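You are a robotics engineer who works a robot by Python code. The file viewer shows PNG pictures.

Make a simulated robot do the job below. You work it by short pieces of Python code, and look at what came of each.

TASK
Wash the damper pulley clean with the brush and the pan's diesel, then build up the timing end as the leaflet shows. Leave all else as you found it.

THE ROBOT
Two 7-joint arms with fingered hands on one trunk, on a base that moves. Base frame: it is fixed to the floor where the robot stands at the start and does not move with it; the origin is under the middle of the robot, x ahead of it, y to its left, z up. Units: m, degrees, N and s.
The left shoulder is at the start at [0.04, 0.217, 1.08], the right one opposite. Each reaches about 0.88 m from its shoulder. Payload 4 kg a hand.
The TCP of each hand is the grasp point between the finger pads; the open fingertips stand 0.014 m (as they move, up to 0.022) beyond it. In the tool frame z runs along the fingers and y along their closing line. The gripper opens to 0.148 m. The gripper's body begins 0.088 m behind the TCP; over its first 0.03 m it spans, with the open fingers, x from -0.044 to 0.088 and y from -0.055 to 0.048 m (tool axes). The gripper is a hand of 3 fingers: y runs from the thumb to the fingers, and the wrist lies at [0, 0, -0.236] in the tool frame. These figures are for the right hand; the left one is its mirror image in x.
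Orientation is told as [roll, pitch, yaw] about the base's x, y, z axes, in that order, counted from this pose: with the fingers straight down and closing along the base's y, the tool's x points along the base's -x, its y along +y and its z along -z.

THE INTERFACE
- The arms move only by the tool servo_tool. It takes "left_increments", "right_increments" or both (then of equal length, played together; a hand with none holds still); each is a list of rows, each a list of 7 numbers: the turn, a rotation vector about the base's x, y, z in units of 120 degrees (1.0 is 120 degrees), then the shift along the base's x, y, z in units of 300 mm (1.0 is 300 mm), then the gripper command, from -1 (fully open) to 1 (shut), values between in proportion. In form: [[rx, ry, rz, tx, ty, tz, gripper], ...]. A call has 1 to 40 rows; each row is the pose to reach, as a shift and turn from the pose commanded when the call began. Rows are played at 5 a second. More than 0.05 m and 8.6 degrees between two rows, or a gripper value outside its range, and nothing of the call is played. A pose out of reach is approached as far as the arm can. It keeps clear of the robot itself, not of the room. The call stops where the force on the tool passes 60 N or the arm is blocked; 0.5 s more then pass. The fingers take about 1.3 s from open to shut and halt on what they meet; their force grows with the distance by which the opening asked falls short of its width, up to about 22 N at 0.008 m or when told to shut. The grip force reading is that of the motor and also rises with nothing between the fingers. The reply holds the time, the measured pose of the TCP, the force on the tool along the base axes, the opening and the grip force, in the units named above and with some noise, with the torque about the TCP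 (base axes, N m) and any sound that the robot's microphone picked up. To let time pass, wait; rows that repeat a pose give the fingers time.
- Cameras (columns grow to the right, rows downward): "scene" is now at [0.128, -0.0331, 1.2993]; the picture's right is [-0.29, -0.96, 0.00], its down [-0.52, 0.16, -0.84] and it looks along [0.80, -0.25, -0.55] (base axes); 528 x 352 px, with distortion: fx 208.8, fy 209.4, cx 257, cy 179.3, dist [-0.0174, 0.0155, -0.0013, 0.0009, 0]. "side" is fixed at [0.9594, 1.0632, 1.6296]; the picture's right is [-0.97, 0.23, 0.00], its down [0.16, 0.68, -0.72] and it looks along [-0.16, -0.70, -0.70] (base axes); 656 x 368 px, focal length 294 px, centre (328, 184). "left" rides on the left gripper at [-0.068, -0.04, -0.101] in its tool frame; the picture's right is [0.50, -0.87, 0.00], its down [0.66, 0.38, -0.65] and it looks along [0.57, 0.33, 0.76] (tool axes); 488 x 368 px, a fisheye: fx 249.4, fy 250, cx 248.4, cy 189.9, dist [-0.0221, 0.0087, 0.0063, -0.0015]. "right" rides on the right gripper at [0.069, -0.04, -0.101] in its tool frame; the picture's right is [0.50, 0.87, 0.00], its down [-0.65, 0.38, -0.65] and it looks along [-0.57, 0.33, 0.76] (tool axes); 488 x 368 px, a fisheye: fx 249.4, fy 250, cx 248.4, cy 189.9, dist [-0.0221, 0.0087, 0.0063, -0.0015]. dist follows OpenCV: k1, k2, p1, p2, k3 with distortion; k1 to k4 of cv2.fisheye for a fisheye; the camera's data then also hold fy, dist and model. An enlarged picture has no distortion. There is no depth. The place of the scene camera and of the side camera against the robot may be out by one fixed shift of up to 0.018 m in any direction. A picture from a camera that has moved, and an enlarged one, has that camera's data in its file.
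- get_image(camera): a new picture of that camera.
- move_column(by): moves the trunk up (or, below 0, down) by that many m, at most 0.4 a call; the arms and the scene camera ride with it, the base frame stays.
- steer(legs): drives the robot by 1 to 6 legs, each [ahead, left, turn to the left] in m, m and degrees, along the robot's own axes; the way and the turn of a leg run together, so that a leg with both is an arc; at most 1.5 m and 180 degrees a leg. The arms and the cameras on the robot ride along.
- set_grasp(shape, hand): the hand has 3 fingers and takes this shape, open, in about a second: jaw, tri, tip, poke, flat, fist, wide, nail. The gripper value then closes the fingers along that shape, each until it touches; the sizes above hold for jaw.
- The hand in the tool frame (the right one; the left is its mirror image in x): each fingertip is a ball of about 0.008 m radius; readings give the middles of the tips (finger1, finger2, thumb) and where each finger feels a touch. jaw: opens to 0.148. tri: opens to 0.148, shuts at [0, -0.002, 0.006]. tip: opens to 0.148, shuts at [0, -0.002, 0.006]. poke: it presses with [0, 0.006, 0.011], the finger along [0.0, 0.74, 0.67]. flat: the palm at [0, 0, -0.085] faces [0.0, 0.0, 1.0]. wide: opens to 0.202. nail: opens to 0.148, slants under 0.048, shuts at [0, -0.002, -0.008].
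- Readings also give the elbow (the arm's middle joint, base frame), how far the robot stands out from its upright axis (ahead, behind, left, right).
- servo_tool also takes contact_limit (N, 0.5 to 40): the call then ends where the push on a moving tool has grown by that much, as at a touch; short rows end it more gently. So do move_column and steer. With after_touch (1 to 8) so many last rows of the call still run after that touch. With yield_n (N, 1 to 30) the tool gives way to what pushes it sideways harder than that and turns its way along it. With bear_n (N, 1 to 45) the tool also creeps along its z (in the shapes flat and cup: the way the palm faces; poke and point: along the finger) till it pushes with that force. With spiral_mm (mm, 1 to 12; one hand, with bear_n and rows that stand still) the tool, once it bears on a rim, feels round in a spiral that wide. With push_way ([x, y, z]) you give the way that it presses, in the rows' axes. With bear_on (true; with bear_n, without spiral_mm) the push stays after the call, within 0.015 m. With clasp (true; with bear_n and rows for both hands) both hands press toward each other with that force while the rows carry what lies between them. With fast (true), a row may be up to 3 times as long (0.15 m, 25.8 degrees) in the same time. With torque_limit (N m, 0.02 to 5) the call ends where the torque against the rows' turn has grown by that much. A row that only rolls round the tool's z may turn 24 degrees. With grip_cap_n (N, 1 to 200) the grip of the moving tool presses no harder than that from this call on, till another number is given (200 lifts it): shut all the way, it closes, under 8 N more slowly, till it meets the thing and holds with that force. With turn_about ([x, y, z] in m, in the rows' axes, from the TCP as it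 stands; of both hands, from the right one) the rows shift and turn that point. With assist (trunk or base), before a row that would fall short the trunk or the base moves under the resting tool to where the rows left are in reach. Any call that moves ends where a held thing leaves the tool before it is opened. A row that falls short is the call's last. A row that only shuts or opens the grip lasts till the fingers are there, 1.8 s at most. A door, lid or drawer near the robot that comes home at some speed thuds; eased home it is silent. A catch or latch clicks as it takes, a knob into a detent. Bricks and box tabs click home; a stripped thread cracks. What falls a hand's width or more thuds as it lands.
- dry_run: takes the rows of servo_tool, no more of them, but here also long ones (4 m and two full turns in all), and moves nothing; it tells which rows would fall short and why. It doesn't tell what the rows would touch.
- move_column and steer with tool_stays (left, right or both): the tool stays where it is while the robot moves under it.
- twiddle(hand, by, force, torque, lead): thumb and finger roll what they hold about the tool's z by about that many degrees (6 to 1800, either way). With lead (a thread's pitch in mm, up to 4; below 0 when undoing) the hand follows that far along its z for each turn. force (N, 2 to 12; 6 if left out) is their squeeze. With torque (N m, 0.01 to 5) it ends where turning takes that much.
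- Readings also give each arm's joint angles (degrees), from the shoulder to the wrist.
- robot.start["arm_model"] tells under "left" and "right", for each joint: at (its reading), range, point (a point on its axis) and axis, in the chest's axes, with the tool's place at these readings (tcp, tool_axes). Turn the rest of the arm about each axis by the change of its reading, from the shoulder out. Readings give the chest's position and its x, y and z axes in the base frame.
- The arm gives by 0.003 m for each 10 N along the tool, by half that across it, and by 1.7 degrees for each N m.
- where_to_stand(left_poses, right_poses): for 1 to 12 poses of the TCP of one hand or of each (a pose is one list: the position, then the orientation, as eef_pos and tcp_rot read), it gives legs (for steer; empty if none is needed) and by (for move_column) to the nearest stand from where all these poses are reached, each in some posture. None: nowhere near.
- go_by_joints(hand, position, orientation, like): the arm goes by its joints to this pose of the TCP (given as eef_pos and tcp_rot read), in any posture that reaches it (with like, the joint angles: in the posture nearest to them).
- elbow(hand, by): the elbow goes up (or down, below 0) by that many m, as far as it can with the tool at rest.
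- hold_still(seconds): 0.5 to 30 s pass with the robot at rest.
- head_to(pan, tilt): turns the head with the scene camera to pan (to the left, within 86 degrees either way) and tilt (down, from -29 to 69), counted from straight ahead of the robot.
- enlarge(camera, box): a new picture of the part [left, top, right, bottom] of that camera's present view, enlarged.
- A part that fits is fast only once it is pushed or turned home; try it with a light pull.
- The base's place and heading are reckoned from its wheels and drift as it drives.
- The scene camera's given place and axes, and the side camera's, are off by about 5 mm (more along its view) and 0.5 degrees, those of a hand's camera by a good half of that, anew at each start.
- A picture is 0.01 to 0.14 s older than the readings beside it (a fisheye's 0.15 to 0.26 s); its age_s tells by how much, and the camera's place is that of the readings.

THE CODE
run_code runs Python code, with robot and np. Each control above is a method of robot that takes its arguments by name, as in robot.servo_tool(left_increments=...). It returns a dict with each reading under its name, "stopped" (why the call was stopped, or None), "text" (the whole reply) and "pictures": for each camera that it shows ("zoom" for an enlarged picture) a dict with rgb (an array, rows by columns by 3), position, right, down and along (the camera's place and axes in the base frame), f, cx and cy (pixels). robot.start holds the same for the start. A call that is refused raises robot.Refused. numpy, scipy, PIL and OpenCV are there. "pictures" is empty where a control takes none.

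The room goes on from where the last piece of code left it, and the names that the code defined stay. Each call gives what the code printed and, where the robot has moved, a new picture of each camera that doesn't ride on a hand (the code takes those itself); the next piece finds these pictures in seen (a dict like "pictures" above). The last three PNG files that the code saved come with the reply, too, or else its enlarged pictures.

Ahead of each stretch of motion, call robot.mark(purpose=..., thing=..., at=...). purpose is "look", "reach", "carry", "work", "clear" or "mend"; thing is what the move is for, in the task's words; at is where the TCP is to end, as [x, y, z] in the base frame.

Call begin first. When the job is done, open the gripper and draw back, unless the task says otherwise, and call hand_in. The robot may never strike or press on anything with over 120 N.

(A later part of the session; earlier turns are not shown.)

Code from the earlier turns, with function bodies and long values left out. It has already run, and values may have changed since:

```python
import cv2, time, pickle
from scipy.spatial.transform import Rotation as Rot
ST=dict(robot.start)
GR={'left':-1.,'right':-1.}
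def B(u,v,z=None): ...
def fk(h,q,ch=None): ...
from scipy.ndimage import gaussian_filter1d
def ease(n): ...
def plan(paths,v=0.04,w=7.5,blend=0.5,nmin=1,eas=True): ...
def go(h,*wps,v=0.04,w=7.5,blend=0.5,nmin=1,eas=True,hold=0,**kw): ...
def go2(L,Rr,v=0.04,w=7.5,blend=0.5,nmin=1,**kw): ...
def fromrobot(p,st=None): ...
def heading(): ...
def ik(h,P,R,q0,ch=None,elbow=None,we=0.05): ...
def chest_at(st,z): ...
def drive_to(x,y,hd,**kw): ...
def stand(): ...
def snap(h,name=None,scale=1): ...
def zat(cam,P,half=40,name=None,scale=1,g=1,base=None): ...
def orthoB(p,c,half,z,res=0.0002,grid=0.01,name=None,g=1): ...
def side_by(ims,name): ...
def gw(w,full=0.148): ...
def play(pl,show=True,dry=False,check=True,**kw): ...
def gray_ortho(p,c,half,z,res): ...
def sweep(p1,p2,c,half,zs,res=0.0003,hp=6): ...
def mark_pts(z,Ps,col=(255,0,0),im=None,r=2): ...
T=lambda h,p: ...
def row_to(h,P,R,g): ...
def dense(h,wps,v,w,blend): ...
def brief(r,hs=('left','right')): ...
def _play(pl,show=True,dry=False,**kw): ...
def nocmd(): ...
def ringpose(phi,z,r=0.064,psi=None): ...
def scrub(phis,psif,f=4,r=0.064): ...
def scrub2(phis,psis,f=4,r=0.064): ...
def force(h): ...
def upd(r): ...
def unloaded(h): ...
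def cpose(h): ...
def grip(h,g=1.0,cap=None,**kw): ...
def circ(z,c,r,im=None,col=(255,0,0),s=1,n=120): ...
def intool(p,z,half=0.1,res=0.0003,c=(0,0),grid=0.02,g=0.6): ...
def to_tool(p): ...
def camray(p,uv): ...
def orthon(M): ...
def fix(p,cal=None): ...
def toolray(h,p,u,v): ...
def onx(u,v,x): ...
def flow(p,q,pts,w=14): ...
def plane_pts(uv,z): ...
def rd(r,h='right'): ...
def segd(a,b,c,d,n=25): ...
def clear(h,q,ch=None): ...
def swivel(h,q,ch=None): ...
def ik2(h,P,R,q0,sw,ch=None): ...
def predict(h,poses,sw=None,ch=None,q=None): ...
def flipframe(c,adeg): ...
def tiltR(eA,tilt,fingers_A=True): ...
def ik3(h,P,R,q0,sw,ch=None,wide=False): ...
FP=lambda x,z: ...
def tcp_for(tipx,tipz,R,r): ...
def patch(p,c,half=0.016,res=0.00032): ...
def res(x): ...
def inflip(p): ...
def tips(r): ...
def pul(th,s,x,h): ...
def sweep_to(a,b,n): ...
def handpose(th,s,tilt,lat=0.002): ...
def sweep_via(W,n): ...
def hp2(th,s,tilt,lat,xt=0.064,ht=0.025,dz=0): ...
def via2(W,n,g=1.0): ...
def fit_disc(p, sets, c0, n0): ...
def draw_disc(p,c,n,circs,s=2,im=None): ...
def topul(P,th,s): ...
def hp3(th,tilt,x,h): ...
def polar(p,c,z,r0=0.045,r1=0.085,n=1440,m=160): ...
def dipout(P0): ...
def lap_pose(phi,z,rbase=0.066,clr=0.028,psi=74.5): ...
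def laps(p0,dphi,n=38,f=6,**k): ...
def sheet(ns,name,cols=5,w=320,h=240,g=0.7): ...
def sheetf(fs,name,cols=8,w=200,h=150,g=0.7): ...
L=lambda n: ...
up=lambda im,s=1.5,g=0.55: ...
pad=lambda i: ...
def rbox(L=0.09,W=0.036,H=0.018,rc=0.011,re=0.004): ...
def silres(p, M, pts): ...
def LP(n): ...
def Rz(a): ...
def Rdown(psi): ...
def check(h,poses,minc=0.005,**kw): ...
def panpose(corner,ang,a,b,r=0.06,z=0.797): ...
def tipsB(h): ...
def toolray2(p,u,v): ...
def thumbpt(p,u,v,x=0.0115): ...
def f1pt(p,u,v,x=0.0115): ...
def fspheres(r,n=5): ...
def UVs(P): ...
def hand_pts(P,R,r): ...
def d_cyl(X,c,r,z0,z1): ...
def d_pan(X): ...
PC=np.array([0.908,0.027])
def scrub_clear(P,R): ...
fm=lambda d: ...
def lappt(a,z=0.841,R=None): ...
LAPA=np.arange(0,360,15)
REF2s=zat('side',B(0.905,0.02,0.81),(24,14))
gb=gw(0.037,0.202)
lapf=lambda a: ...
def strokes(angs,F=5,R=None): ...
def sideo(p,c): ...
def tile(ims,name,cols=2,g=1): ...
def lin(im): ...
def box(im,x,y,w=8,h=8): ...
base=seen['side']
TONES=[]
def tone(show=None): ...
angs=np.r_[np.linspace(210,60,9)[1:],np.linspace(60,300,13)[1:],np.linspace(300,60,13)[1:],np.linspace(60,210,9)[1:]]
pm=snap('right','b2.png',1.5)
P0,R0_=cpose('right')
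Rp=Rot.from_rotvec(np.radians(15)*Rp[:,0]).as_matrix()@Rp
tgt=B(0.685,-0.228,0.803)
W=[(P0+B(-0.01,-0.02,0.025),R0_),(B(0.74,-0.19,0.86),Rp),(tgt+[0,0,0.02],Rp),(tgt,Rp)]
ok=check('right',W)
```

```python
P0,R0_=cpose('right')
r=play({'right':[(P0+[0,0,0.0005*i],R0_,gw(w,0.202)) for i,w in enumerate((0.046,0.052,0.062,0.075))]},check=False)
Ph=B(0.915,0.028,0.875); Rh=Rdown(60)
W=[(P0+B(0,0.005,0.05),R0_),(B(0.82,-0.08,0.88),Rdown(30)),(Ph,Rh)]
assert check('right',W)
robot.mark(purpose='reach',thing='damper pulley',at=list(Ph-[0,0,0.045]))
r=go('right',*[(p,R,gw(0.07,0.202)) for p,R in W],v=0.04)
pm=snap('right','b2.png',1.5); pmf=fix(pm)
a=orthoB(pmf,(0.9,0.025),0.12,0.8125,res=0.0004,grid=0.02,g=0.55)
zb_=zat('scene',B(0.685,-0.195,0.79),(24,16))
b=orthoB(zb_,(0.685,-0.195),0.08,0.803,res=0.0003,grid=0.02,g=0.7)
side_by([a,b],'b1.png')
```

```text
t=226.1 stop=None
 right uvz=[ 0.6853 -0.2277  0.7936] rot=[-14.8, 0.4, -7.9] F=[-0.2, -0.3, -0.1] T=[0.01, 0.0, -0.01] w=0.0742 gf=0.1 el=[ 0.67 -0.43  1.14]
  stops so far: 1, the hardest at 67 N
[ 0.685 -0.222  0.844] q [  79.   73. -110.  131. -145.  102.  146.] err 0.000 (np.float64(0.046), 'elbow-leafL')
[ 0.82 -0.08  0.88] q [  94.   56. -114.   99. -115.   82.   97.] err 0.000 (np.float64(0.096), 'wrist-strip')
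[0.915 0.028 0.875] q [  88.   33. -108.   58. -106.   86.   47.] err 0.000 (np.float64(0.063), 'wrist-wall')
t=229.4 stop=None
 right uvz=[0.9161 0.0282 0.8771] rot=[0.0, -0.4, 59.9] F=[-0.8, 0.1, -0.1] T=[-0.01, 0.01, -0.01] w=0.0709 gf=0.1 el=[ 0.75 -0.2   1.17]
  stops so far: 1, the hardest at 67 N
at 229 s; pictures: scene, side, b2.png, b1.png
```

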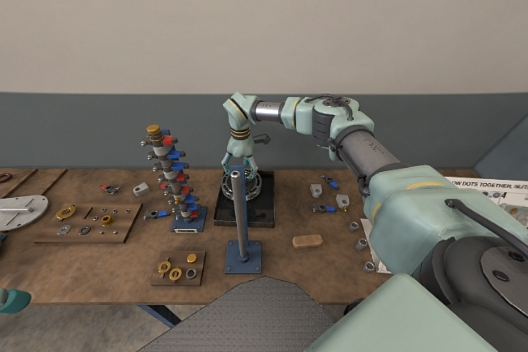

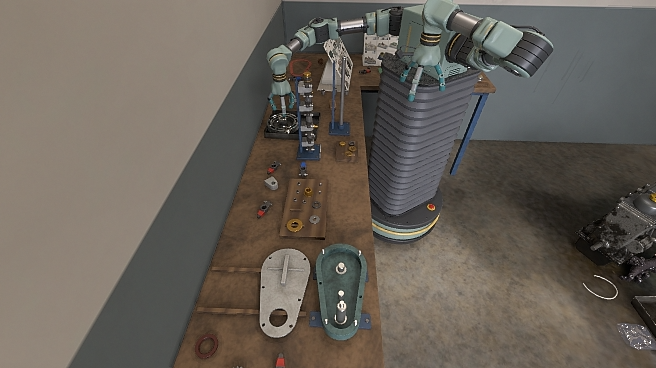

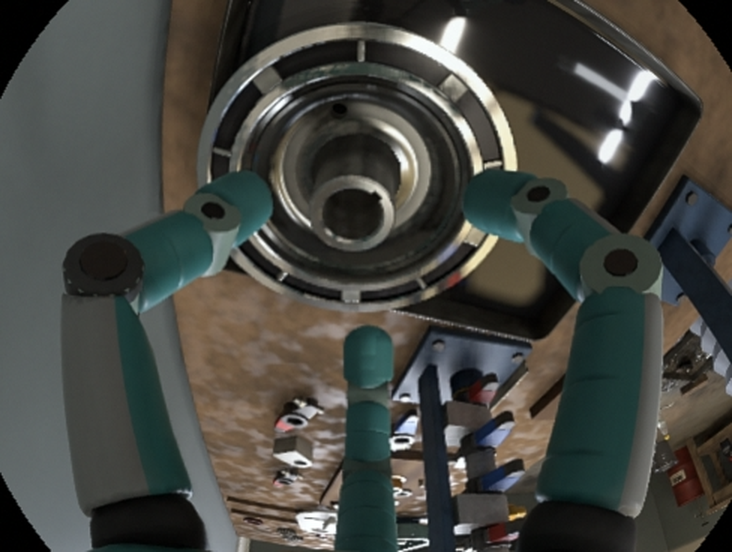

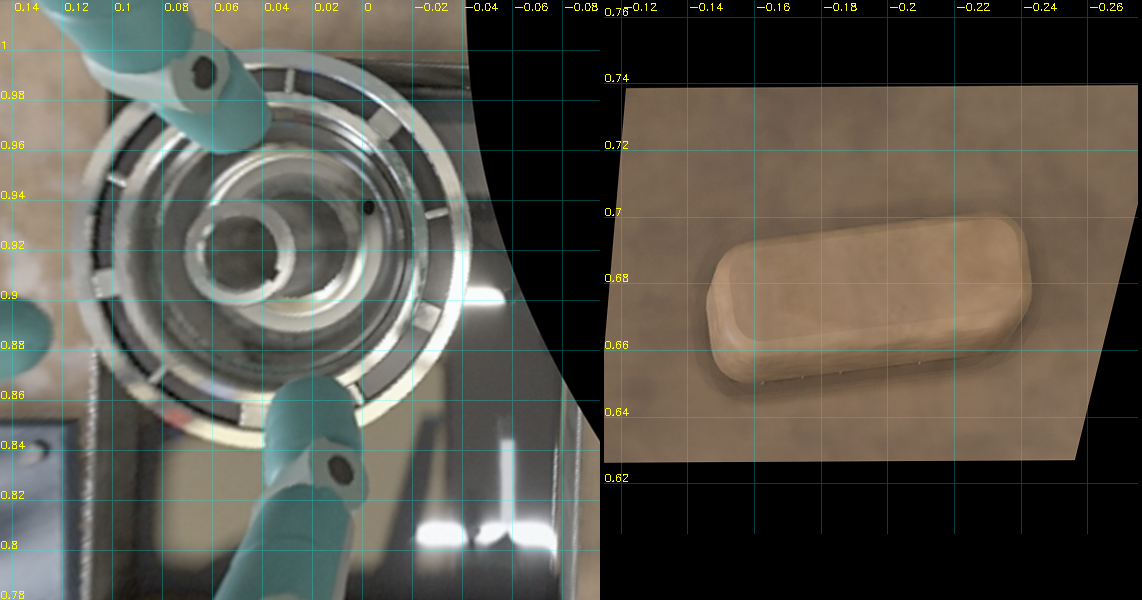

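```python
a=orthoB(pmf,(0.87,0.015),0.15,0.797,res=0.0005,grid=0.02,g=0.55)
z2=zat('scene',B(0.86,0.0,0.80),45)
b=orthoB(z2,(0.87,0.015),0.15,0.805,res=0.0005,grid=0.02,g=0.6)
side_by([a,b],'b1.png')
```

```text
at 229 s; pictures: b1.png
```

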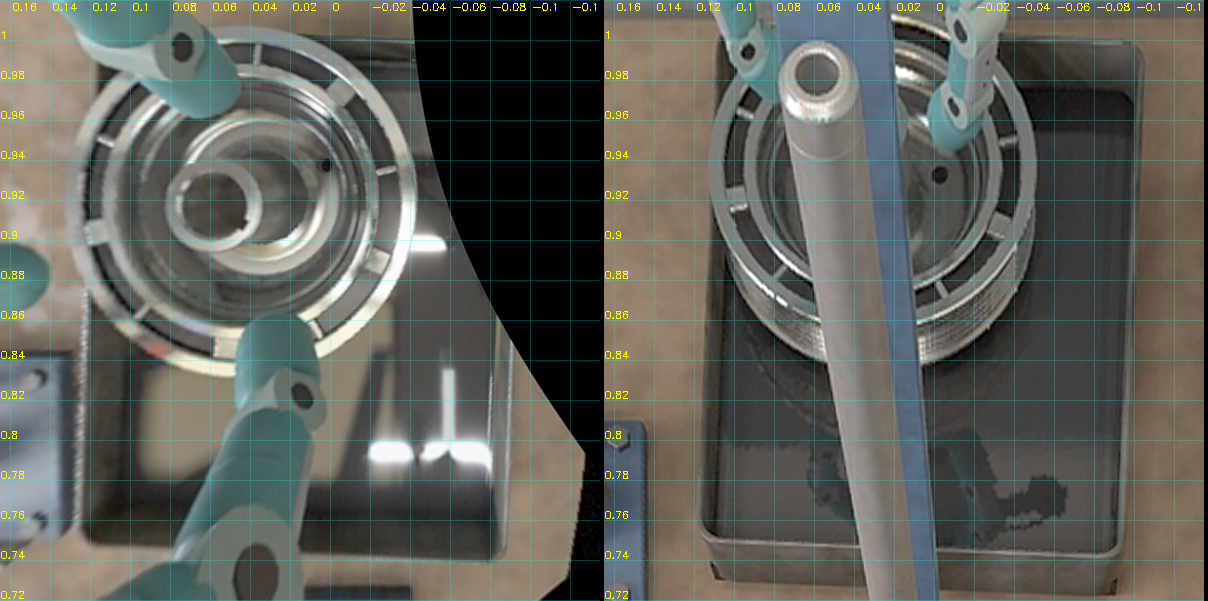

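```python
PANC=np.array([0.871,0.014]); PANA=-2.2; PANH=np.array([0.128,0.106])
def d_pan(X):
    c,s=np.cos(np.radians(PANA)),np.sin(np.radians(PANA)); d=X[:,:2]-PANC
    q=np.abs(np.stack([c*d[:,0]+s*d[:,1],-s*d[:,0]+c*d[:,1]],1))-PANH+0.012
    s_=np.linalg.norm(np.maximum(q,0),axis=1)+np.minimum(q.max(1),0)-0.012
    a=np.abs(s_)-0.002; b=X[:,2]-0.798
    return np.hypot(np.maximum(a,0),np.maximum(b,0))+np.minimum(np.maximum(a,b),0)
BRM=np.array([[x,y-0.009,z] for y in(-0.018,-0.009,0,0.009,0.018) for x in np.linspace(-0.045,0.045,13) for z in(-0.004,0.012,0.028)])
FRAD=[0.0325,0.0325,0.0355]
def scrub_clear(P,R):
    X,rr=hand_pts(P,R,FRAD); Y=UVs(P+BRM@R.T)
    return dict(f_pan=(d_pan(X)-rr).min(),f_ring=(d_cyl(X,PC,0.0785,0.76,0.8125)-rr).min(),f_hub=(d_cyl(X,PC,0.018,0.76,0.8345)-rr).min(),
                b_pan=d_pan(Y).min(),b_ring=d_cyl(Y,PC,0.0785,0.76,0.8125).min(),b_hub=d_cyl(Y,PC,0.018,0.76,0.8345).min(),wall=(1.045-X[:,0]-rr).min())
from scipy.optimize import minimize
for pc in [(0.885,0.025),(0.893,0.025),(0.893,0.033),(0.90,0.03)]:
    PC=np.array(pc)
    fobj=lambda x:-min(scrub_clear(B(x[0],x[1],0.793),Rdown(x[2]*1000)).values())
    best=min((minimize(fobj,[0.785,-0.035,p/1000],method='Nelder-Mead',options=dict(maxiter=250)) for p in(60,80,100)),key=lambda s:s.fun)
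    print(pc,best.x.round(3),round(-best.fun,4))
```

```text
(0.885, 0.025) [ 0.776 -0.038  0.072] 0.0028
(0.893, 0.025) [ 0.779 -0.034  0.068] 0.0054
(0.893, 0.033) [ 0.78  -0.034  0.072] 0.0078
(0.9, 0.03) [ 0.781 -0.033  0.072] 0.0089
at 229 s; pictures: none, as the robot has not moved
```

```python
PC=np.array([0.896,0.030]); Rsc=Rdown(72)
def lappt(a,z=0.840,R=None,clr=0.013,r0=0.066):
    R=Rsc if R is None else R
    c=R@np.array([0,-0.009,0]); d=np.array([np.cos(np.radians(a)),np.sin(np.radians(a))])
    for rad in np.arange(r0,0.11,0.001):
        P=B(*(PC+d*rad),z)-c; s=scrub_clear(P,R)
        if min(s['f_hub'],s['b_hub'])>clr: return P,rad,s
LAPR=[lappt(a) for a in LAPA]
print([(int(a),float(round(l[1],3)),float(round(l[2]['wall'],3))) for a,l in zip(LAPA,LAPR)])
print(check('right',[(l[0],Rsc) for l in LAPR[::2]]))
r=robot.dry_run(right_increments=[row_to('right',l[0],Rsc,GR['right']) for l in LAPR]); print([l for l in r['text'].split('\n') if 'fingertips at' not in l])
```

```text
[(0, 0.066, 0.024), (15, 0.069, 0.023), (30, 0.078, 0.022), (45, 0.081, 0.033), (60, 0.079, 0.051), (75, 0.078, 0.07), (90, 0.076, 0.09), (105, 0.08, 0.111), (120, 0.078, 0.129), (135, 0.067, 0.137), (150, 0.066, 0.147), (165, 0.068, 0.156), (180, 0.069, 0.159), (195, 0.067, 0.155), (210, 0.066, 0.147), (225, 0.072, 0.141), (240, 0.079, 0.13), (255, 0.078, 0.11), (270, 0.076, 0.09), (285, 0.08, 0.069), (300, 0.08, 0.05), (315, 0.08, 0.033), (330, 0.076, 0.024), (345, 0.066, 0.026)]
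[0.953 0.03  0.84 ] q [  79.   25.  -94.   35. -116.   91.   18.] err 0.000 (np.float64(0.025), 'wrist-wall')
[0.955 0.069 0.84 ] q [  79.   12.  -99.   11. -108.   92.    7.] err 0.002 (np.float64(-0.014), 'upper-strip')
[0.927 0.099 0.84 ] q [  79.   16.  -95.   29. -115.   92.   21.] err 0.000 (np.float64(0.012), 'upper-strip')
[0.887 0.106 0.84 ] q [  79.   23.  -96.   50. -118.   91.   37.] err 0.000 (np.float64(0.029), 'wrist-pattern')
[0.848 0.098 0.84 ] q [  80.   28.  -96.   67. -121.   91.   48.] err 0.000 (np.float64(0.008), 'wrist-pattern')
[0.83  0.063 0.84 ] q [  79.   35.  -96.   78. -123.   91.   53.] err 0.000 (np.float64(0.03), 'wrist-pattern')
[0.818 0.03  0.84 ] q [  78.   41.  -96.   86. -125.   91.   56.] err 0.000 (np.float64(0.058), 'wrist-pattern')
[ 0.83  -0.003  0.84 ] q [  77.   45.  -95.   88. -125.   91.   53.] err 0.000 (np.float64(0.083), 'wrist-strip')
[ 0.848 -0.038  0.84 ] q [  76.   49.  -93.   87. -125.   91.   47.] err 0.000 (np.float64(0.081), 'elbow-leafL')
[ 0.887 -0.046  0.84 ] q [  77.   47.  -92.   76. -123.   91.   39.] err 0.000 (np.float64(0.09), 'elbow-leafL')
[ 0.927 -0.039  0.84 ] q [  77.   42.  -92.   62. -120.   91.   29.] err 0.000 (np.float64(0.051), 'wrist-wall')
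[ 0.953 -0.008  0.84 ] q [  78.   33.  -93.   45. -117.   91.   21.] err 0.000 (np.float64(0.025), 'wrist-wall')
False
['right hand would fall short: row 3 (row 3: the arm is stretched; short by 0.004 m and 0.0 degrees; another posture of the arm reaches the last pose; with assist the robot looks for a place from which the rows are in reach)']
at 229 s; pictures: scene, side
```

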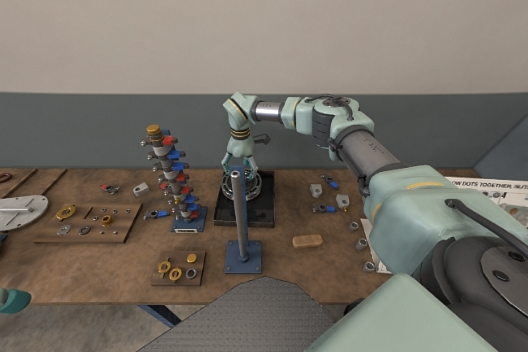

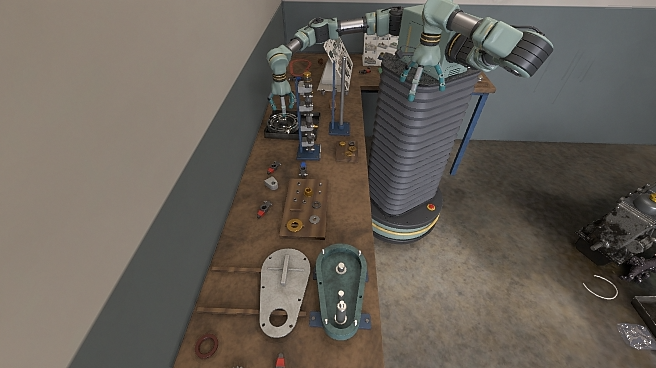

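```python
Ph=B(0.921,0.036,0.829); Pn=B(0.8925,0.028,0.829)
robot.mark(purpose='work',thing='damper pulley',at=list(Pn))
r=go('right',(Ph+[0,0,0.02],Rh,gw(0.06,0.202)),(Ph,Rh,gw(0.056,0.202)),v=0.025)
r=play({'right':[(Ph,Rh,gw(w,0.202)) for w in (0.042,0.032)]},check=False,show=False)
r=go('right',(Pn,Rh,gw(0.032,0.202)),v=0.006)
r=play({'right':[(Pn,Rh,gw(w,0.202)) for w in (0.04,0.056)]},check=False,show=False)
Rbr=Rdown(81); cb=B(0.680,-0.190,0.7905); Pbr=cb-Rbr@np.array([0,-0.009,0])
robot.mark(purpose='reach',thing='brush',at=list(Pbr))
r=go('right',(Pn+[0,0,0.045],Rh,gw(0.06,0.202)),v=0.03,show=False)
pm1=snap('right'); 
W=[(B(0.80,-0.08,0.875),Rdown(70)),(Pbr+[0,0,0.055],Rbr)]
assert check('right',W)
r=go('right',*[(p,R,gw(0.075,0.202)) for p,R in W],v=0.04)
a=orthoB(fix(pm1),(0.89,0.025),0.1,0.8125,res=0.0003,grid=0.02,g=0.55)
pm=snap('right'); b=orthoB(fix(pm),(0.68,-0.19),0.08,0.795,res=0.0003,grid=0.02,g=0.7)
side_by([a,b],'b1.png')
```

```text
t=231.1 stop=None
 right uvz=[0.9211 0.0344 0.8284] rot=[-0.1, -0.3, 59.9] F=[1.2, 0.1, -0.1] T=[0.02, 0.0, 0.0] w=0.0557 gf=0.0 el=[ 0.74 -0.17  1.14]
  stops so far: 1, the hardest at 67 N
t=235.0 stop=None
 right uvz=[0.8942 0.0282 0.8282] rot=[-0.2, -0.5, 59.8] F=[5.4, 1.0, 0.5] T=[0.0, -0.02, 0.01] w=0.0376 gf=15.3 el=[ 0.74 -0.2   1.14]
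   touch=[[0.0159, 0.0072, 0.0043], [-0.0165, 0.0079, 0.0054], [-0.0005, -0.0206, 0.0047]]
  stops so far: 1, the hardest at 67 N
[ 0.8   -0.08   0.875] q [  79.   59.  -93.  104. -127.   95.   55.] err 0.000 (np.float64(0.068), 'elbow-leafL')
[ 0.671 -0.191  0.846] q [  32.   78.  -55.  134. -143.   98.   51.] err 0.000 (np.float64(0.03), 'elbow-leafL')
t=240.9 stop=None
 right uvz=[ 0.6718 -0.1909  0.8458] rot=[0.1, -0.3, 80.6] F=[0.2, -0.1, -0.1] T=[0.02, 0.02, 0.0] w=0.075 gf=0.1 el=[ 0.65 -0.46  1.17]
  stops so far: 1, the hardest at 67 N
at 241 s; pictures: scene, side, b1.png
```

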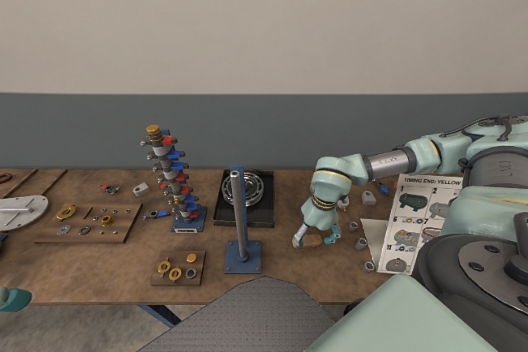

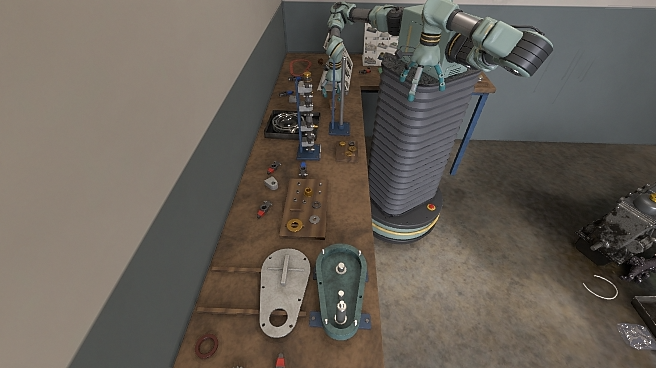

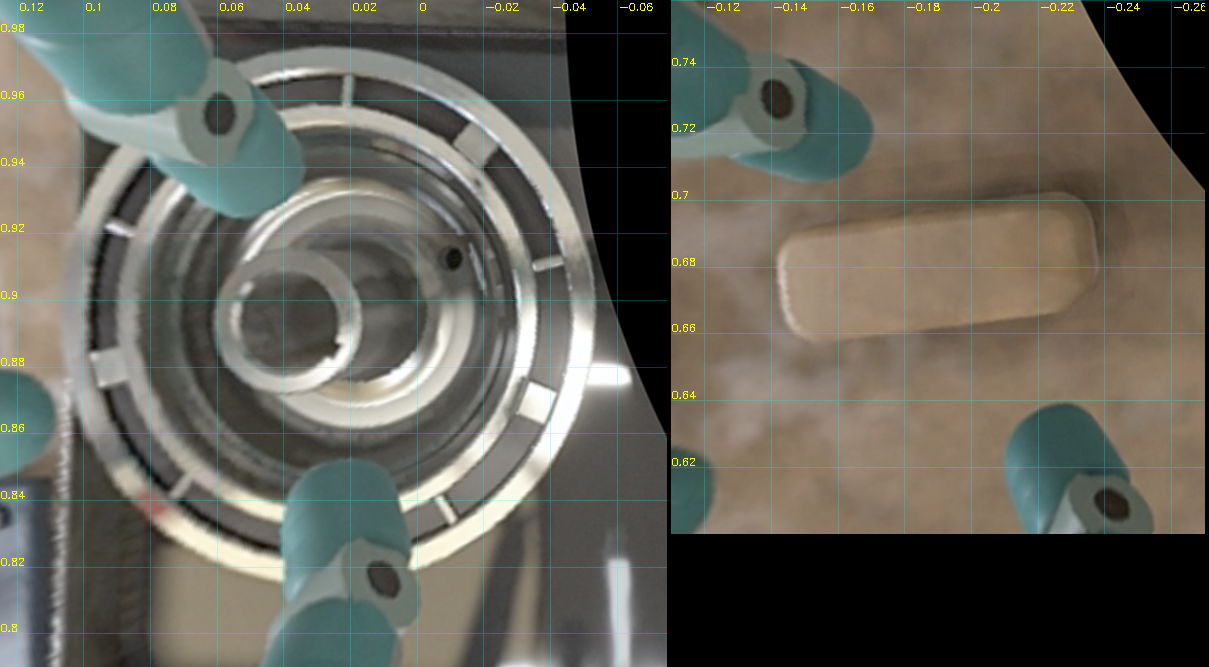

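```python
PC=np.array([0.895,0.027])
Rbr=Rdown(81.3); cb=B(0.679,-0.1865,0.790); Pbr=cb-Rbr@np.array([0,-0.009,0])
r=go('right',(Pbr+[0,0,0.02],Rbr,gw(0.072,0.202)),(Pbr,Rbr,gw(0.07,0.202)),v=0.02)
gb=gw(0.043,0.202)
r=play({'right':[(Pbr,Rbr,gw(w,0.202)) for w in (0.058,0.05,0.043,0.043)]},check=False)
print(ST['right_fingertips'])
pm=snap('right','b2.png',1.5)
```

```text
t=242.2 stop=None
 right uvz=[ 0.671  -0.1886  0.7883] rot=[0.0, -0.2, 81.1] F=[-0.4, -1.1, 0.3] T=[0.02, 0.01, -0.02] w=0.0693 gf=0.1 el=[ 0.66 -0.44  1.15]
  stops so far: 1, the hardest at 67 N
t=244.0 stop=None
 right uvz=[ 0.6703 -0.1871  0.7904] rot=[0.0, -0.2, 81.1] F=[-0.14, -0.19, 0.33] T=[0.01, -0.05, 0.02] w=0.0427 gf=3.0 el=[ 0.66 -0.44  1.15]
   touch=[[0.0171, 0.01, 0.0033], [-0.0162, 0.0103, 0.0036], [0.0002, -0.0256, 0.0061]]
  stops so far: 1, the hardest at 67 N
[[0.017, 0.0162, 0.0028], [-0.0157, 0.0154, 0.0027], [-0.0002, -0.0327, 0.0057]]
at 244 s; pictures: scene, side, b2.png
```

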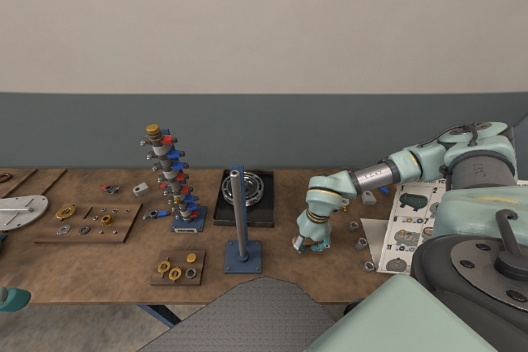

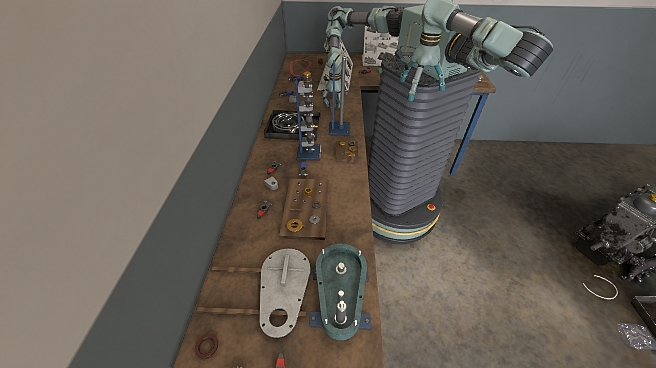

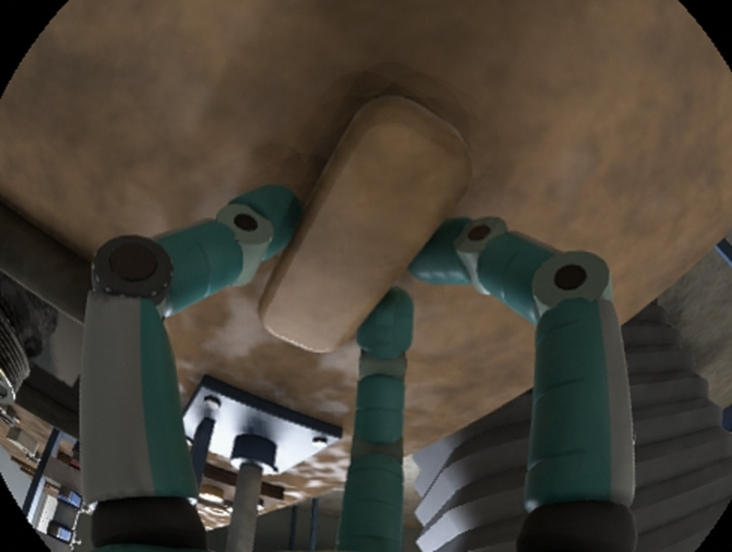

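```python
gb=gw(0.030,0.202)
r=play({'right':[(Pbr,Rbr,gw(w,0.202)) for w in (0.036,0.030,0.030)]},check=False)
print(ST['right_fingertips'])
pm=snap('right','b2.png',1.5)
```

```text
t=245.0 stop=None
 right uvz=[ 0.6704 -0.1872  0.7902] rot=[0.1, -0.2, 81.1] F=[0.0, -0.26, 0.32] T=[0.03, -0.01, 0.02] w=0.0386 gf=21.9 el=[ 0.66 -0.44  1.15]
   touch=[[0.0084, 0.0098, 0.0043], [-0.0057, 0.0098, 0.0047], [-0.0002, -0.0262, 0.0053]]
  stops so far: 1, the hardest at 67 N
[[0.0087, 0.0149, 0.0002], [-0.0076, 0.0149, -0.0003], [0.0, -0.0304, 0.0064]]
at 245 s; pictures: scene, side, b2.png
```

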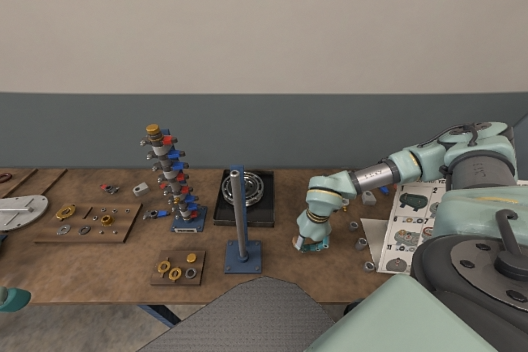

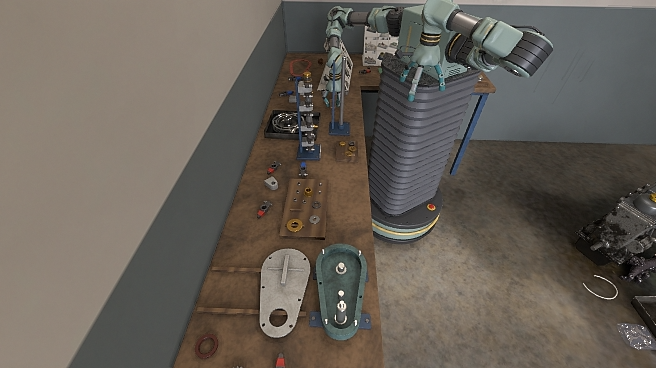

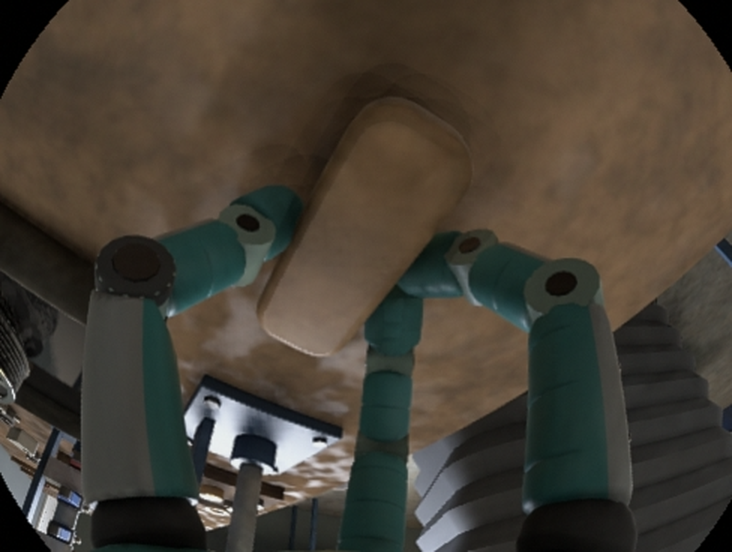

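```python
FRAD=[0.02,0.02,0.031]
fobj=lambda x:-min(scrub_clear(B(x[0],x[1],0.793),Rdown(x[2]*1000)).values())
best=minimize(fobj,[0.780,-0.034,0.072],method='Nelder-Mead',options=dict(maxiter=250)); print(best.x,best.fun)
Pdip=B(best.x[0],best.x[1],0.7925); Rdip=Rdown(best.x[2]*1000); Rsc=Rdown(72)
LAPR=[lappt(a,clr=0.014,r0=0.067) for a in LAPA]
LP_=np.array([l[0] for l in LAPR]); LP_=gaussian_filter1d(LP_,0.6,axis=0,mode='wrap'); cc=LP_.mean(0); LP_=cc+(LP_-cc)*1.015
print(min(min(scrub_clear(lapf(a),Rsc)[k] for k in('f_hub','b_hub')) for a in range(0,360,5)))
def dip(first=False):
    P0,R0_=cpose('right')
    up_=P0.copy(); up_[2]=0.853 if not first else 0.84
    W=[(up_,R0_)]+([(Pdip+B(-0.02,-0.07,0.06),Rdip)] if first else [])+[(Pdip+[0,0,0.052],Rdip),(Pdip+[0,0,0.02],Rdip),(Pdip+[0,0,0.001],Rdip)]
    robot.mark(purpose='work',thing='brush in the diesel',at=list(Pdip))
    r=go('right',*[(p,R,gb) for p,R in W],v=0.03,blend=0.35,hold=3)
    return r
def onring(a):
    Ps=lapf(a); robot.mark(purpose='work',thing='damper pulley',at=list(Ps))
    r=go('right',(Pdip+[0,0,0.055],Rdip,gb),(Ps+[0,0,0.013],Rsc,gb),(Ps+[0,0,0.001],Rsc,gb),v=0.025,blend=0.35)
    return r
r=dip(True)
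pm=snap('right','b2.png',1.5); zc_=zat('scene',Pdip,(30,20),'b1.png',1.5,g=0.7)
```

```text
[ 0.7759 -0.0326  0.0723] -0.008759844944480026
0.01191088641574092
t=248.1 stop=None
 right uvz=[ 0.7767 -0.0299  0.7944] rot=[-0.2, -0.3, 72.2] F=[0.04, -0.06, -0.71] T=[-0.02, 0.0, -0.04] w=0.0386 gf=21.5 el=[ 0.73 -0.29  1.12]
   touch=[[0.0072, 0.0099, 0.0035], [-0.0059, 0.0094, 0.0037], [0.0002, -0.0262, 0.006]]
  stops so far: 1, the hardest at 67 N
at 248 s; pictures: scene, side, b2.png, b1.png
```

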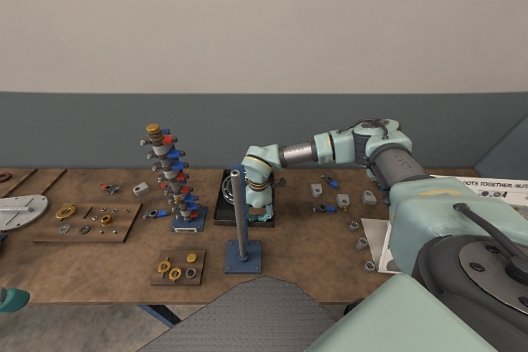

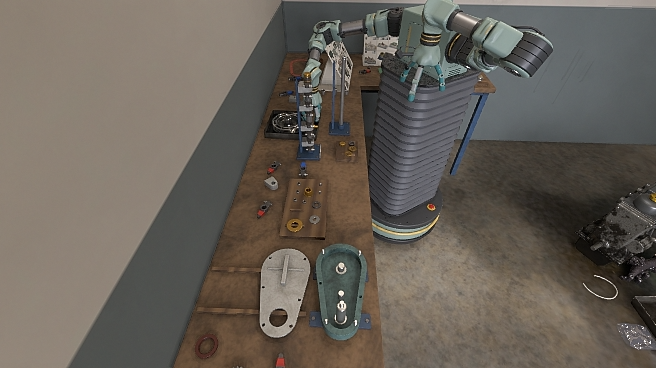

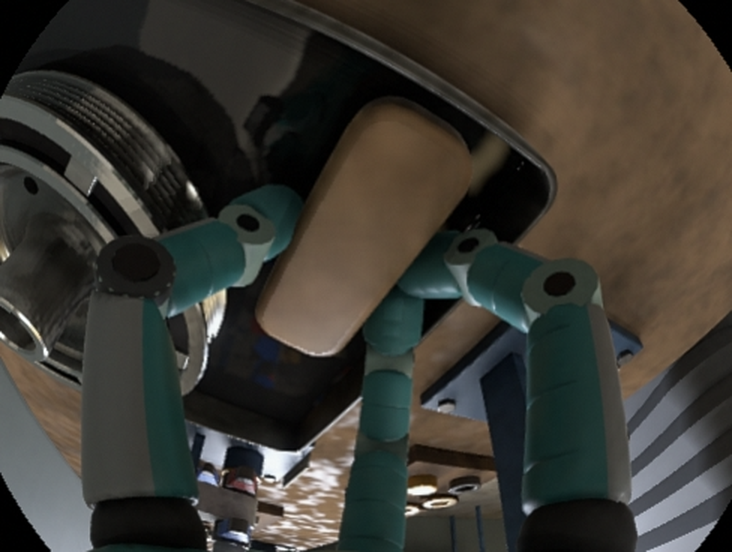

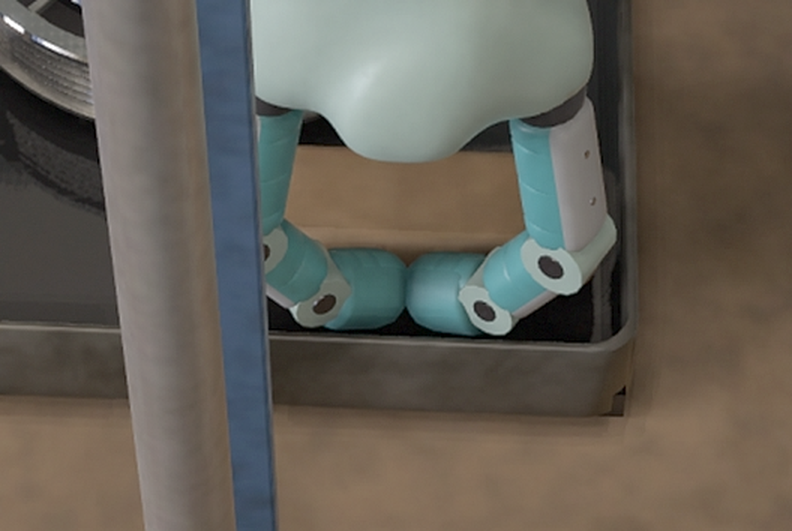

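```python
TONES=[]
def tone(show=None):
    v=[]
    for i in range(2):
        z=zat('side',B(0.90,0.02,0.81),(24,14),base=base); im=sideo(z,(PC[0]+0.004,PC[1]+0.003))
        v.append([box(im,302,226,14,10),box(im,128,225,12,30),box(im,250,170,10,10),box(im,45,220,15,30)])
    v=np.mean(v,0); TONES.append((ST['t'],v,im))
    print('tone hub %.4f groove %.4f dish %.4f wall %.4f'%tuple(v))
    if show: tile([TONES[0][2],im],show,2,0.6)
tone()
r=onring(210)
def seg(a,b,step=12.5):
    n=int(np.ceil(abs(b-a)/step)); s=np.arange(1,n+1)/n; s=0.75*s+0.25*(3*s**2-2*s**3); return a+(b-a)*s
r=strokes(np.r_[seg(210,368),seg(368,210)],F=4)
tone('b1.png'); pm=snap('right','b2.png',1.5)
```

```text
tone hub 0.0307 groove 0.0138 dish 0.0596 wall 0.0382
t=250.1 stop=None
 right uvz=[ 0.8265 -0.0077  0.8409] rot=[-0.2, -0.3, 71.9] F=[-0.1, -0.1, -0.7] T=[0.03, 0.01, 0.01] w=0.0384 gf=22.1 el=[ 0.74 -0.27  1.15]
   touch=[[0.0075, 0.0085, 0.004], [-0.0062, 0.0101, 0.0036], [0.0003, -0.0267, 0.006]]
  stops so far: 1, the hardest at 67 N
t=255.8 stop=None
 right uvz=[ 0.8278 -0.0072  0.8385] rot=[-0.5, -0.2, 71.7] F=[0.1, -2.1, 4.6] T=[-0.08, -0.09, 0.0] w=0.0371 gf=19.3 el=[ 0.74 -0.27  1.15]
   touch=[[0.0054, 0.0102, 0.0022], [-0.0053, 0.0111, 0.0021], [-0.0007, -0.0249, 0.0063]]
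  stops so far: 1, the hardest at 67 N
[[0.0065, 0.0144, 0.0004], [-0.0059, 0.0157, -0.0005], [0.0, -0.0304, 0.0064]]
tone hub 0.0341 groove 0.0153 dish 0.0544 wall 0.0393
at 256 s; pictures: scene, side, b1.png, b2.png
```

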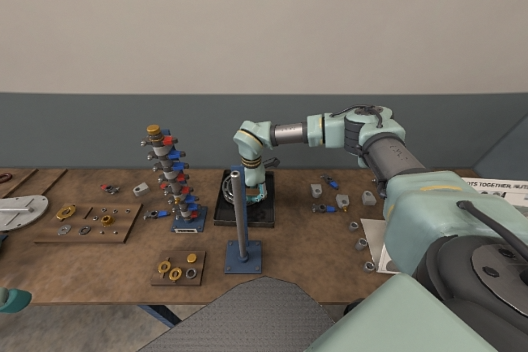

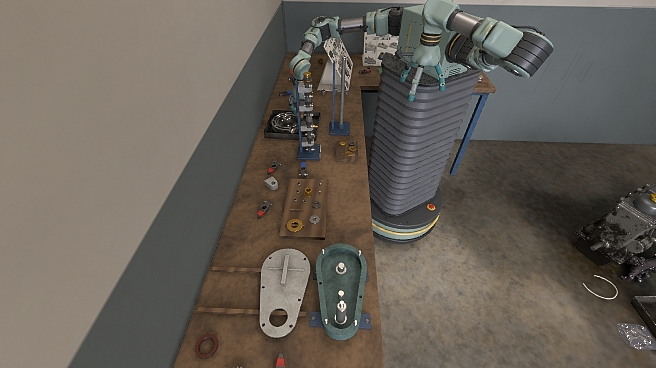

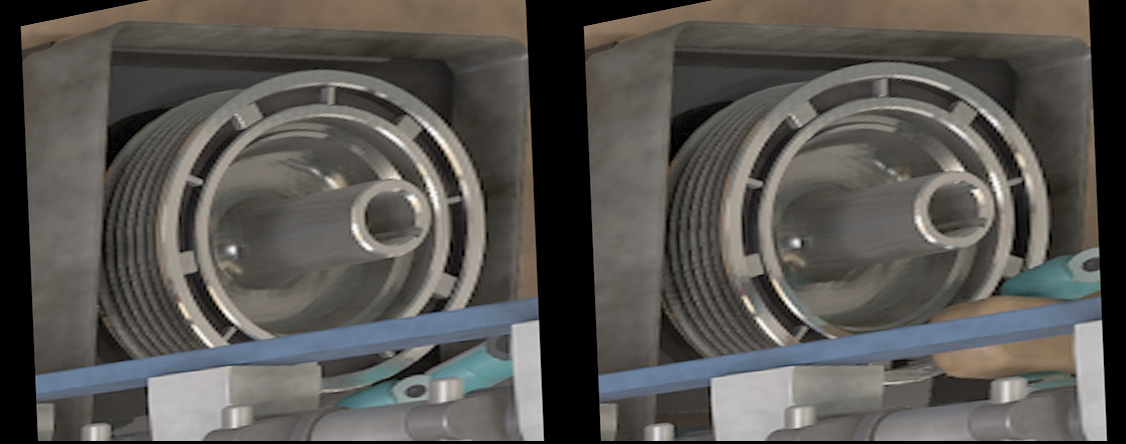

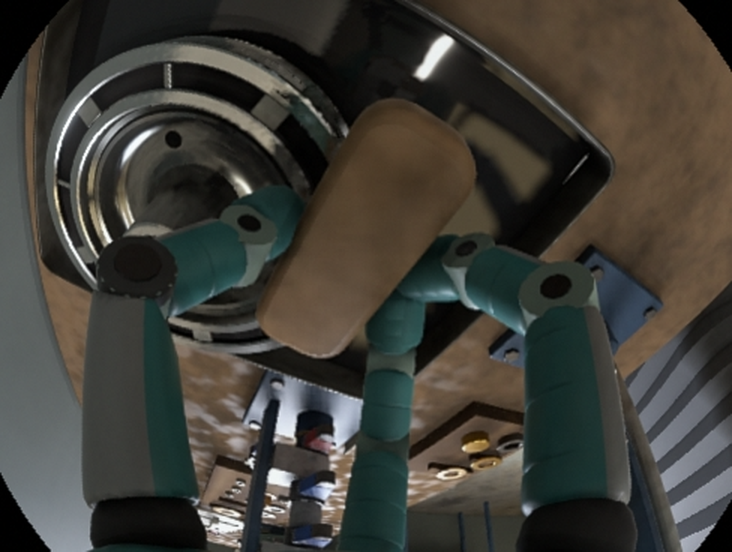

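```python
def ringfit(p,c0,z=0.822,a0=-60,a1=130):
    im=orthoB(p,c0,0.11,z,res=0.0005,grid=None,g=0.6).astype(float).mean(2); im=cv2.GaussianBlur(im,(0,0),1.2)
    from scipy.ndimage import map_coordinates
    A=np.radians(np.arange(a0,a1,2.0))
    def samp(c,r): return map_coordinates(im,[(c0[0]+0.11-c[0]-r*np.cos(A))/0.0005,(c0[1]+0.11-c[1]-r*np.sin(A))/0.0005],order=1)
    def sc(c): return np.minimum(samp(c,0.0745),150).mean()+np.minimum(samp(c,0.0575),150).mean()-samp(c,0.064).mean()-samp(c,0.068).mean()
    best=max(((sc((c0[0]+a,c0[1]+b)),c0[0]+a,c0[1]+b) for a in np.arange(-0.02,0.02,0.002) for b in np.arange(-0.02,0.02,0.002)))
    best=max(((sc((best[1]+a,best[2]+b)),best[1]+a,best[2]+b) for a in np.arange(-0.002,0.0021,0.0005) for b in np.arange(-0.002,0.0021,0.0005)))
    return np.array(best[1:])
def tones(p,c0):
    c=ringfit(p,c0); im=sideo(p,c); Lm=lin(im.astype(float)).mean(2)
    def band(r,a0,a1):
        A=np.radians(np.arange(a0,a1,1.0)); return np.median(Lm[np.round(220-r*np.cos(A)/0.0005).astype(int),np.round(280-r*np.sin(A)/0.0005).astype(int)])
    return c,[band(0.0745,0,50),band(0.0745,50,110),band(0.0575,0,100),box(im,262,226,14,10),box(im,100,225,12,30)],im
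out=[]
for n,p,c0 in [('017',LP('017'),(0.892,-0.02)),('121',LP('121'),(0.892,-0.02)),('206',LP('206'),(0.90,-0.01)),('zs364',LP('364'),(0.96,0.07)),('REF2s',REF2s,(0.912,0.02)),('448',LP('448'),(0.912,0.02)),('now',zat('side',B(0.90,0.02,0.81),(24,14),base=base),(0.90,0.02))]:
    c,v,im=tones(p,c0); print(n,c.round(4),np.round(v,4)); out.append(im)
tile(out,'b1.png',3,0.6)
```

```text
017 [ 0.8925 -0.0195] [0.0155 0.0533 0.0314 0.0122 0.0033]
121 [ 0.8925 -0.02  ] [0.027  0.0722 0.0525 0.1138 0.0055]
206 [ 0.9025 -0.014 ] [0.029  0.0587 0.0473 0.0183 0.0067]
zs364 [0.953  0.0755] [0.0344 0.0412 0.0394 0.0275 0.0096]
REF2s [0.908  0.0125] [0.0495 0.1189 0.0925 0.0277 0.0119]
448 [0.9085 0.013 ] [0.0637 0.1572 0.1243 0.0335 0.018 ]
now [0.899 0.01 ] [0.0701 0.1734 0.168  0.0342 0.0185]
at 256 s; pictures: b1.png
```

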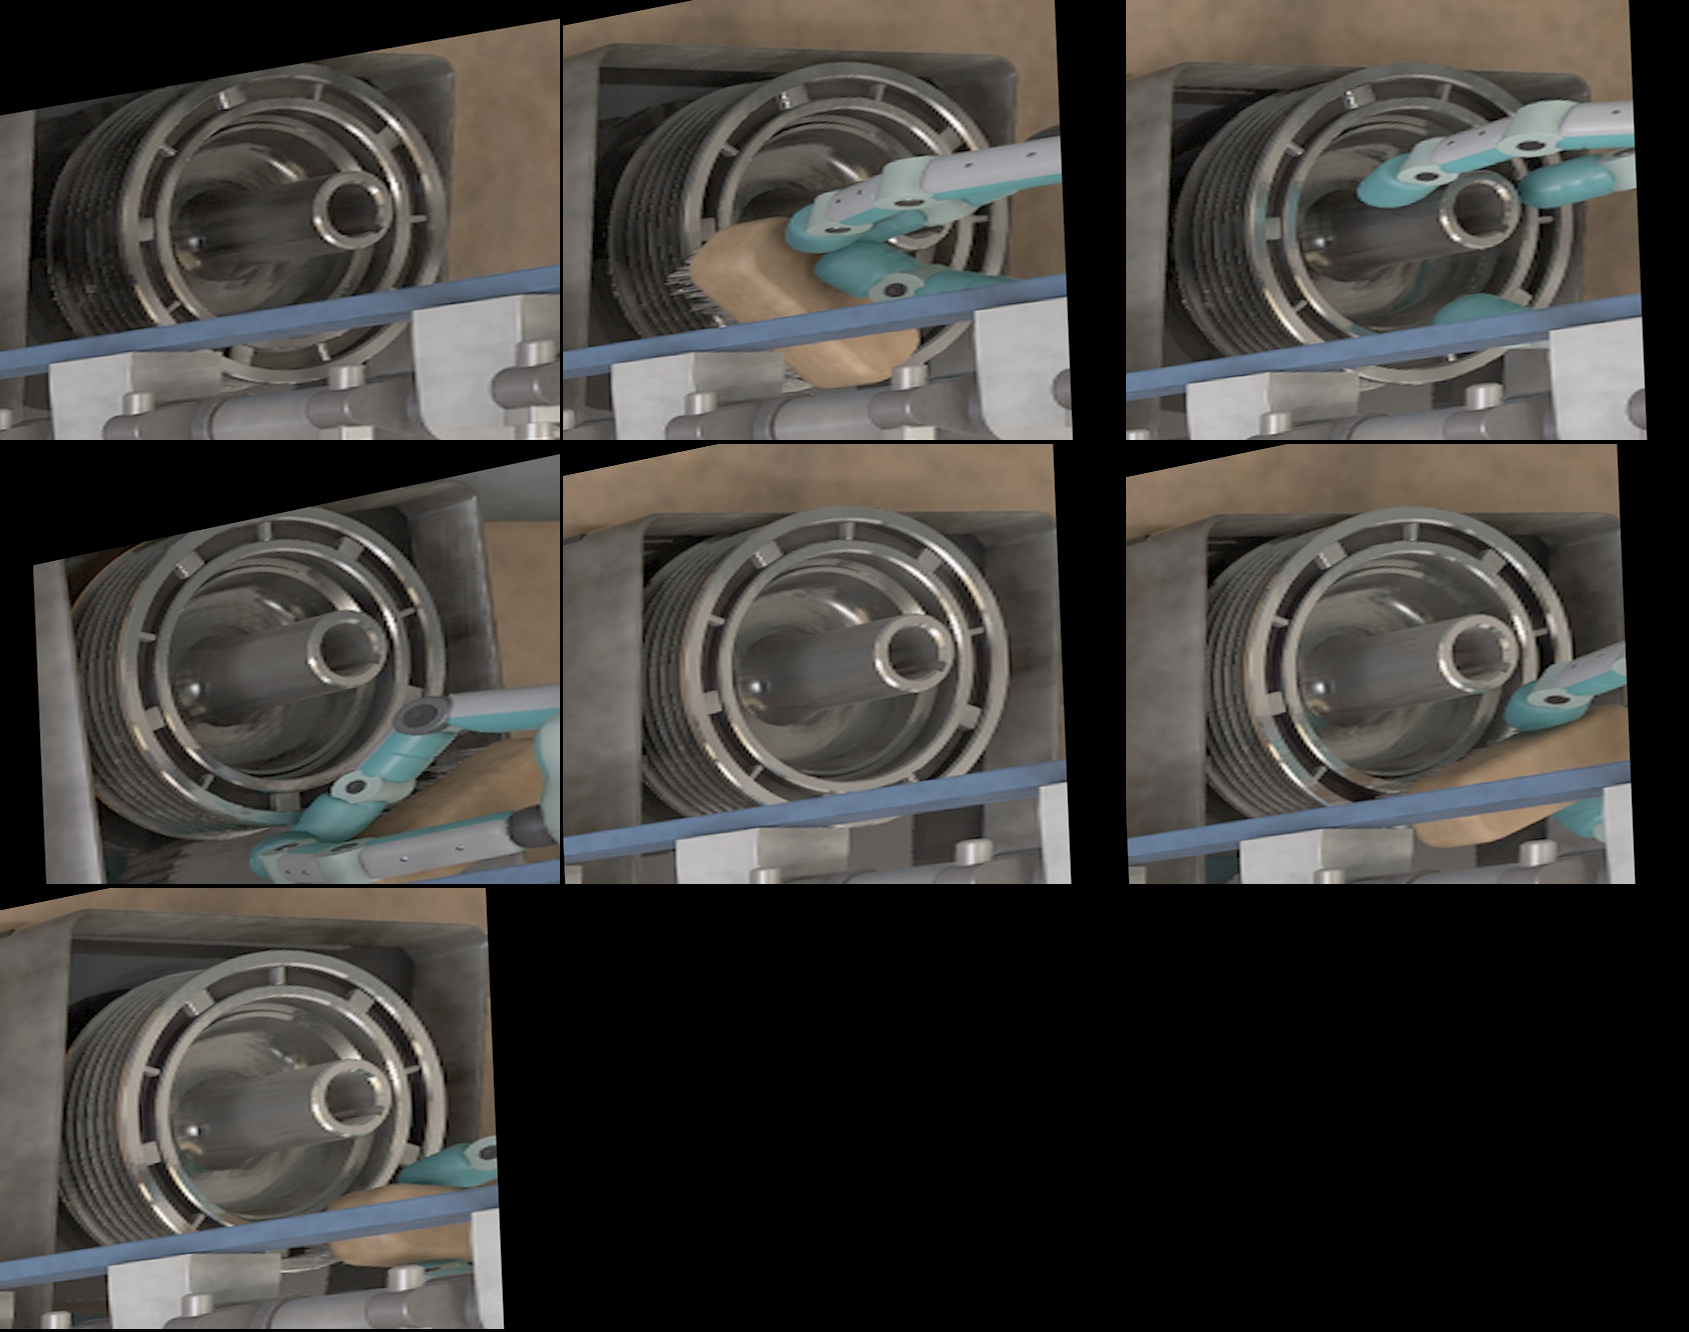

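```python
TL=[]
def meas():
    global PC,LP_
    vs=[];cs=[]
    for i in range(2):
        c,v,im=tones(zat('side',B(0.90,0.02,0.81),(24,14),base=base),(PC[0],PC[1]-0.015)); vs.append(v); cs.append(c)
    c=np.mean(cs,0)+[0,0.016]; v=np.mean(vs,0); d=c-PC; PC=c; LP_=LP_+B(d[0],d[1],0); TL.append((ST['t'],c,v,im))
    print('PC',c.round(4),'tone',v.round(4))
meas()
r=strokes(np.r_[seg(210,78),seg(78,210)],F=3.5)
meas(); pm=snap('right','b2.png',1.5)
```

```text
PC [0.899 0.026] tone [0.07   0.1735 0.1674 0.0341 0.0185]
t=260.8 stop=None
 right uvz=[ 0.8286 -0.0081  0.8385] rot=[-0.2, -0.2, 72.3] F=[0.3, 1.0, 4.9] T=[-0.01, -0.04, 0.01] w=0.0367 gf=18.4 el=[ 0.74 -0.27  1.15]
   touch=[[0.0046, 0.0111, 0.001], [-0.0035, 0.0117, 0.0012], [0.0, -0.025, 0.0056]]
  stops so far: 1, the hardest at 67 N
[[0.0065, 0.0144, 0.0004], [-0.0057, 0.0142, -0.001], [0.0001, -0.0305, 0.0061]]
PC [0.907  0.0275] tone [0.0679 0.1692 0.1327 0.0358 0.0185]
at 261 s; pictures: scene, side, b2.png
```

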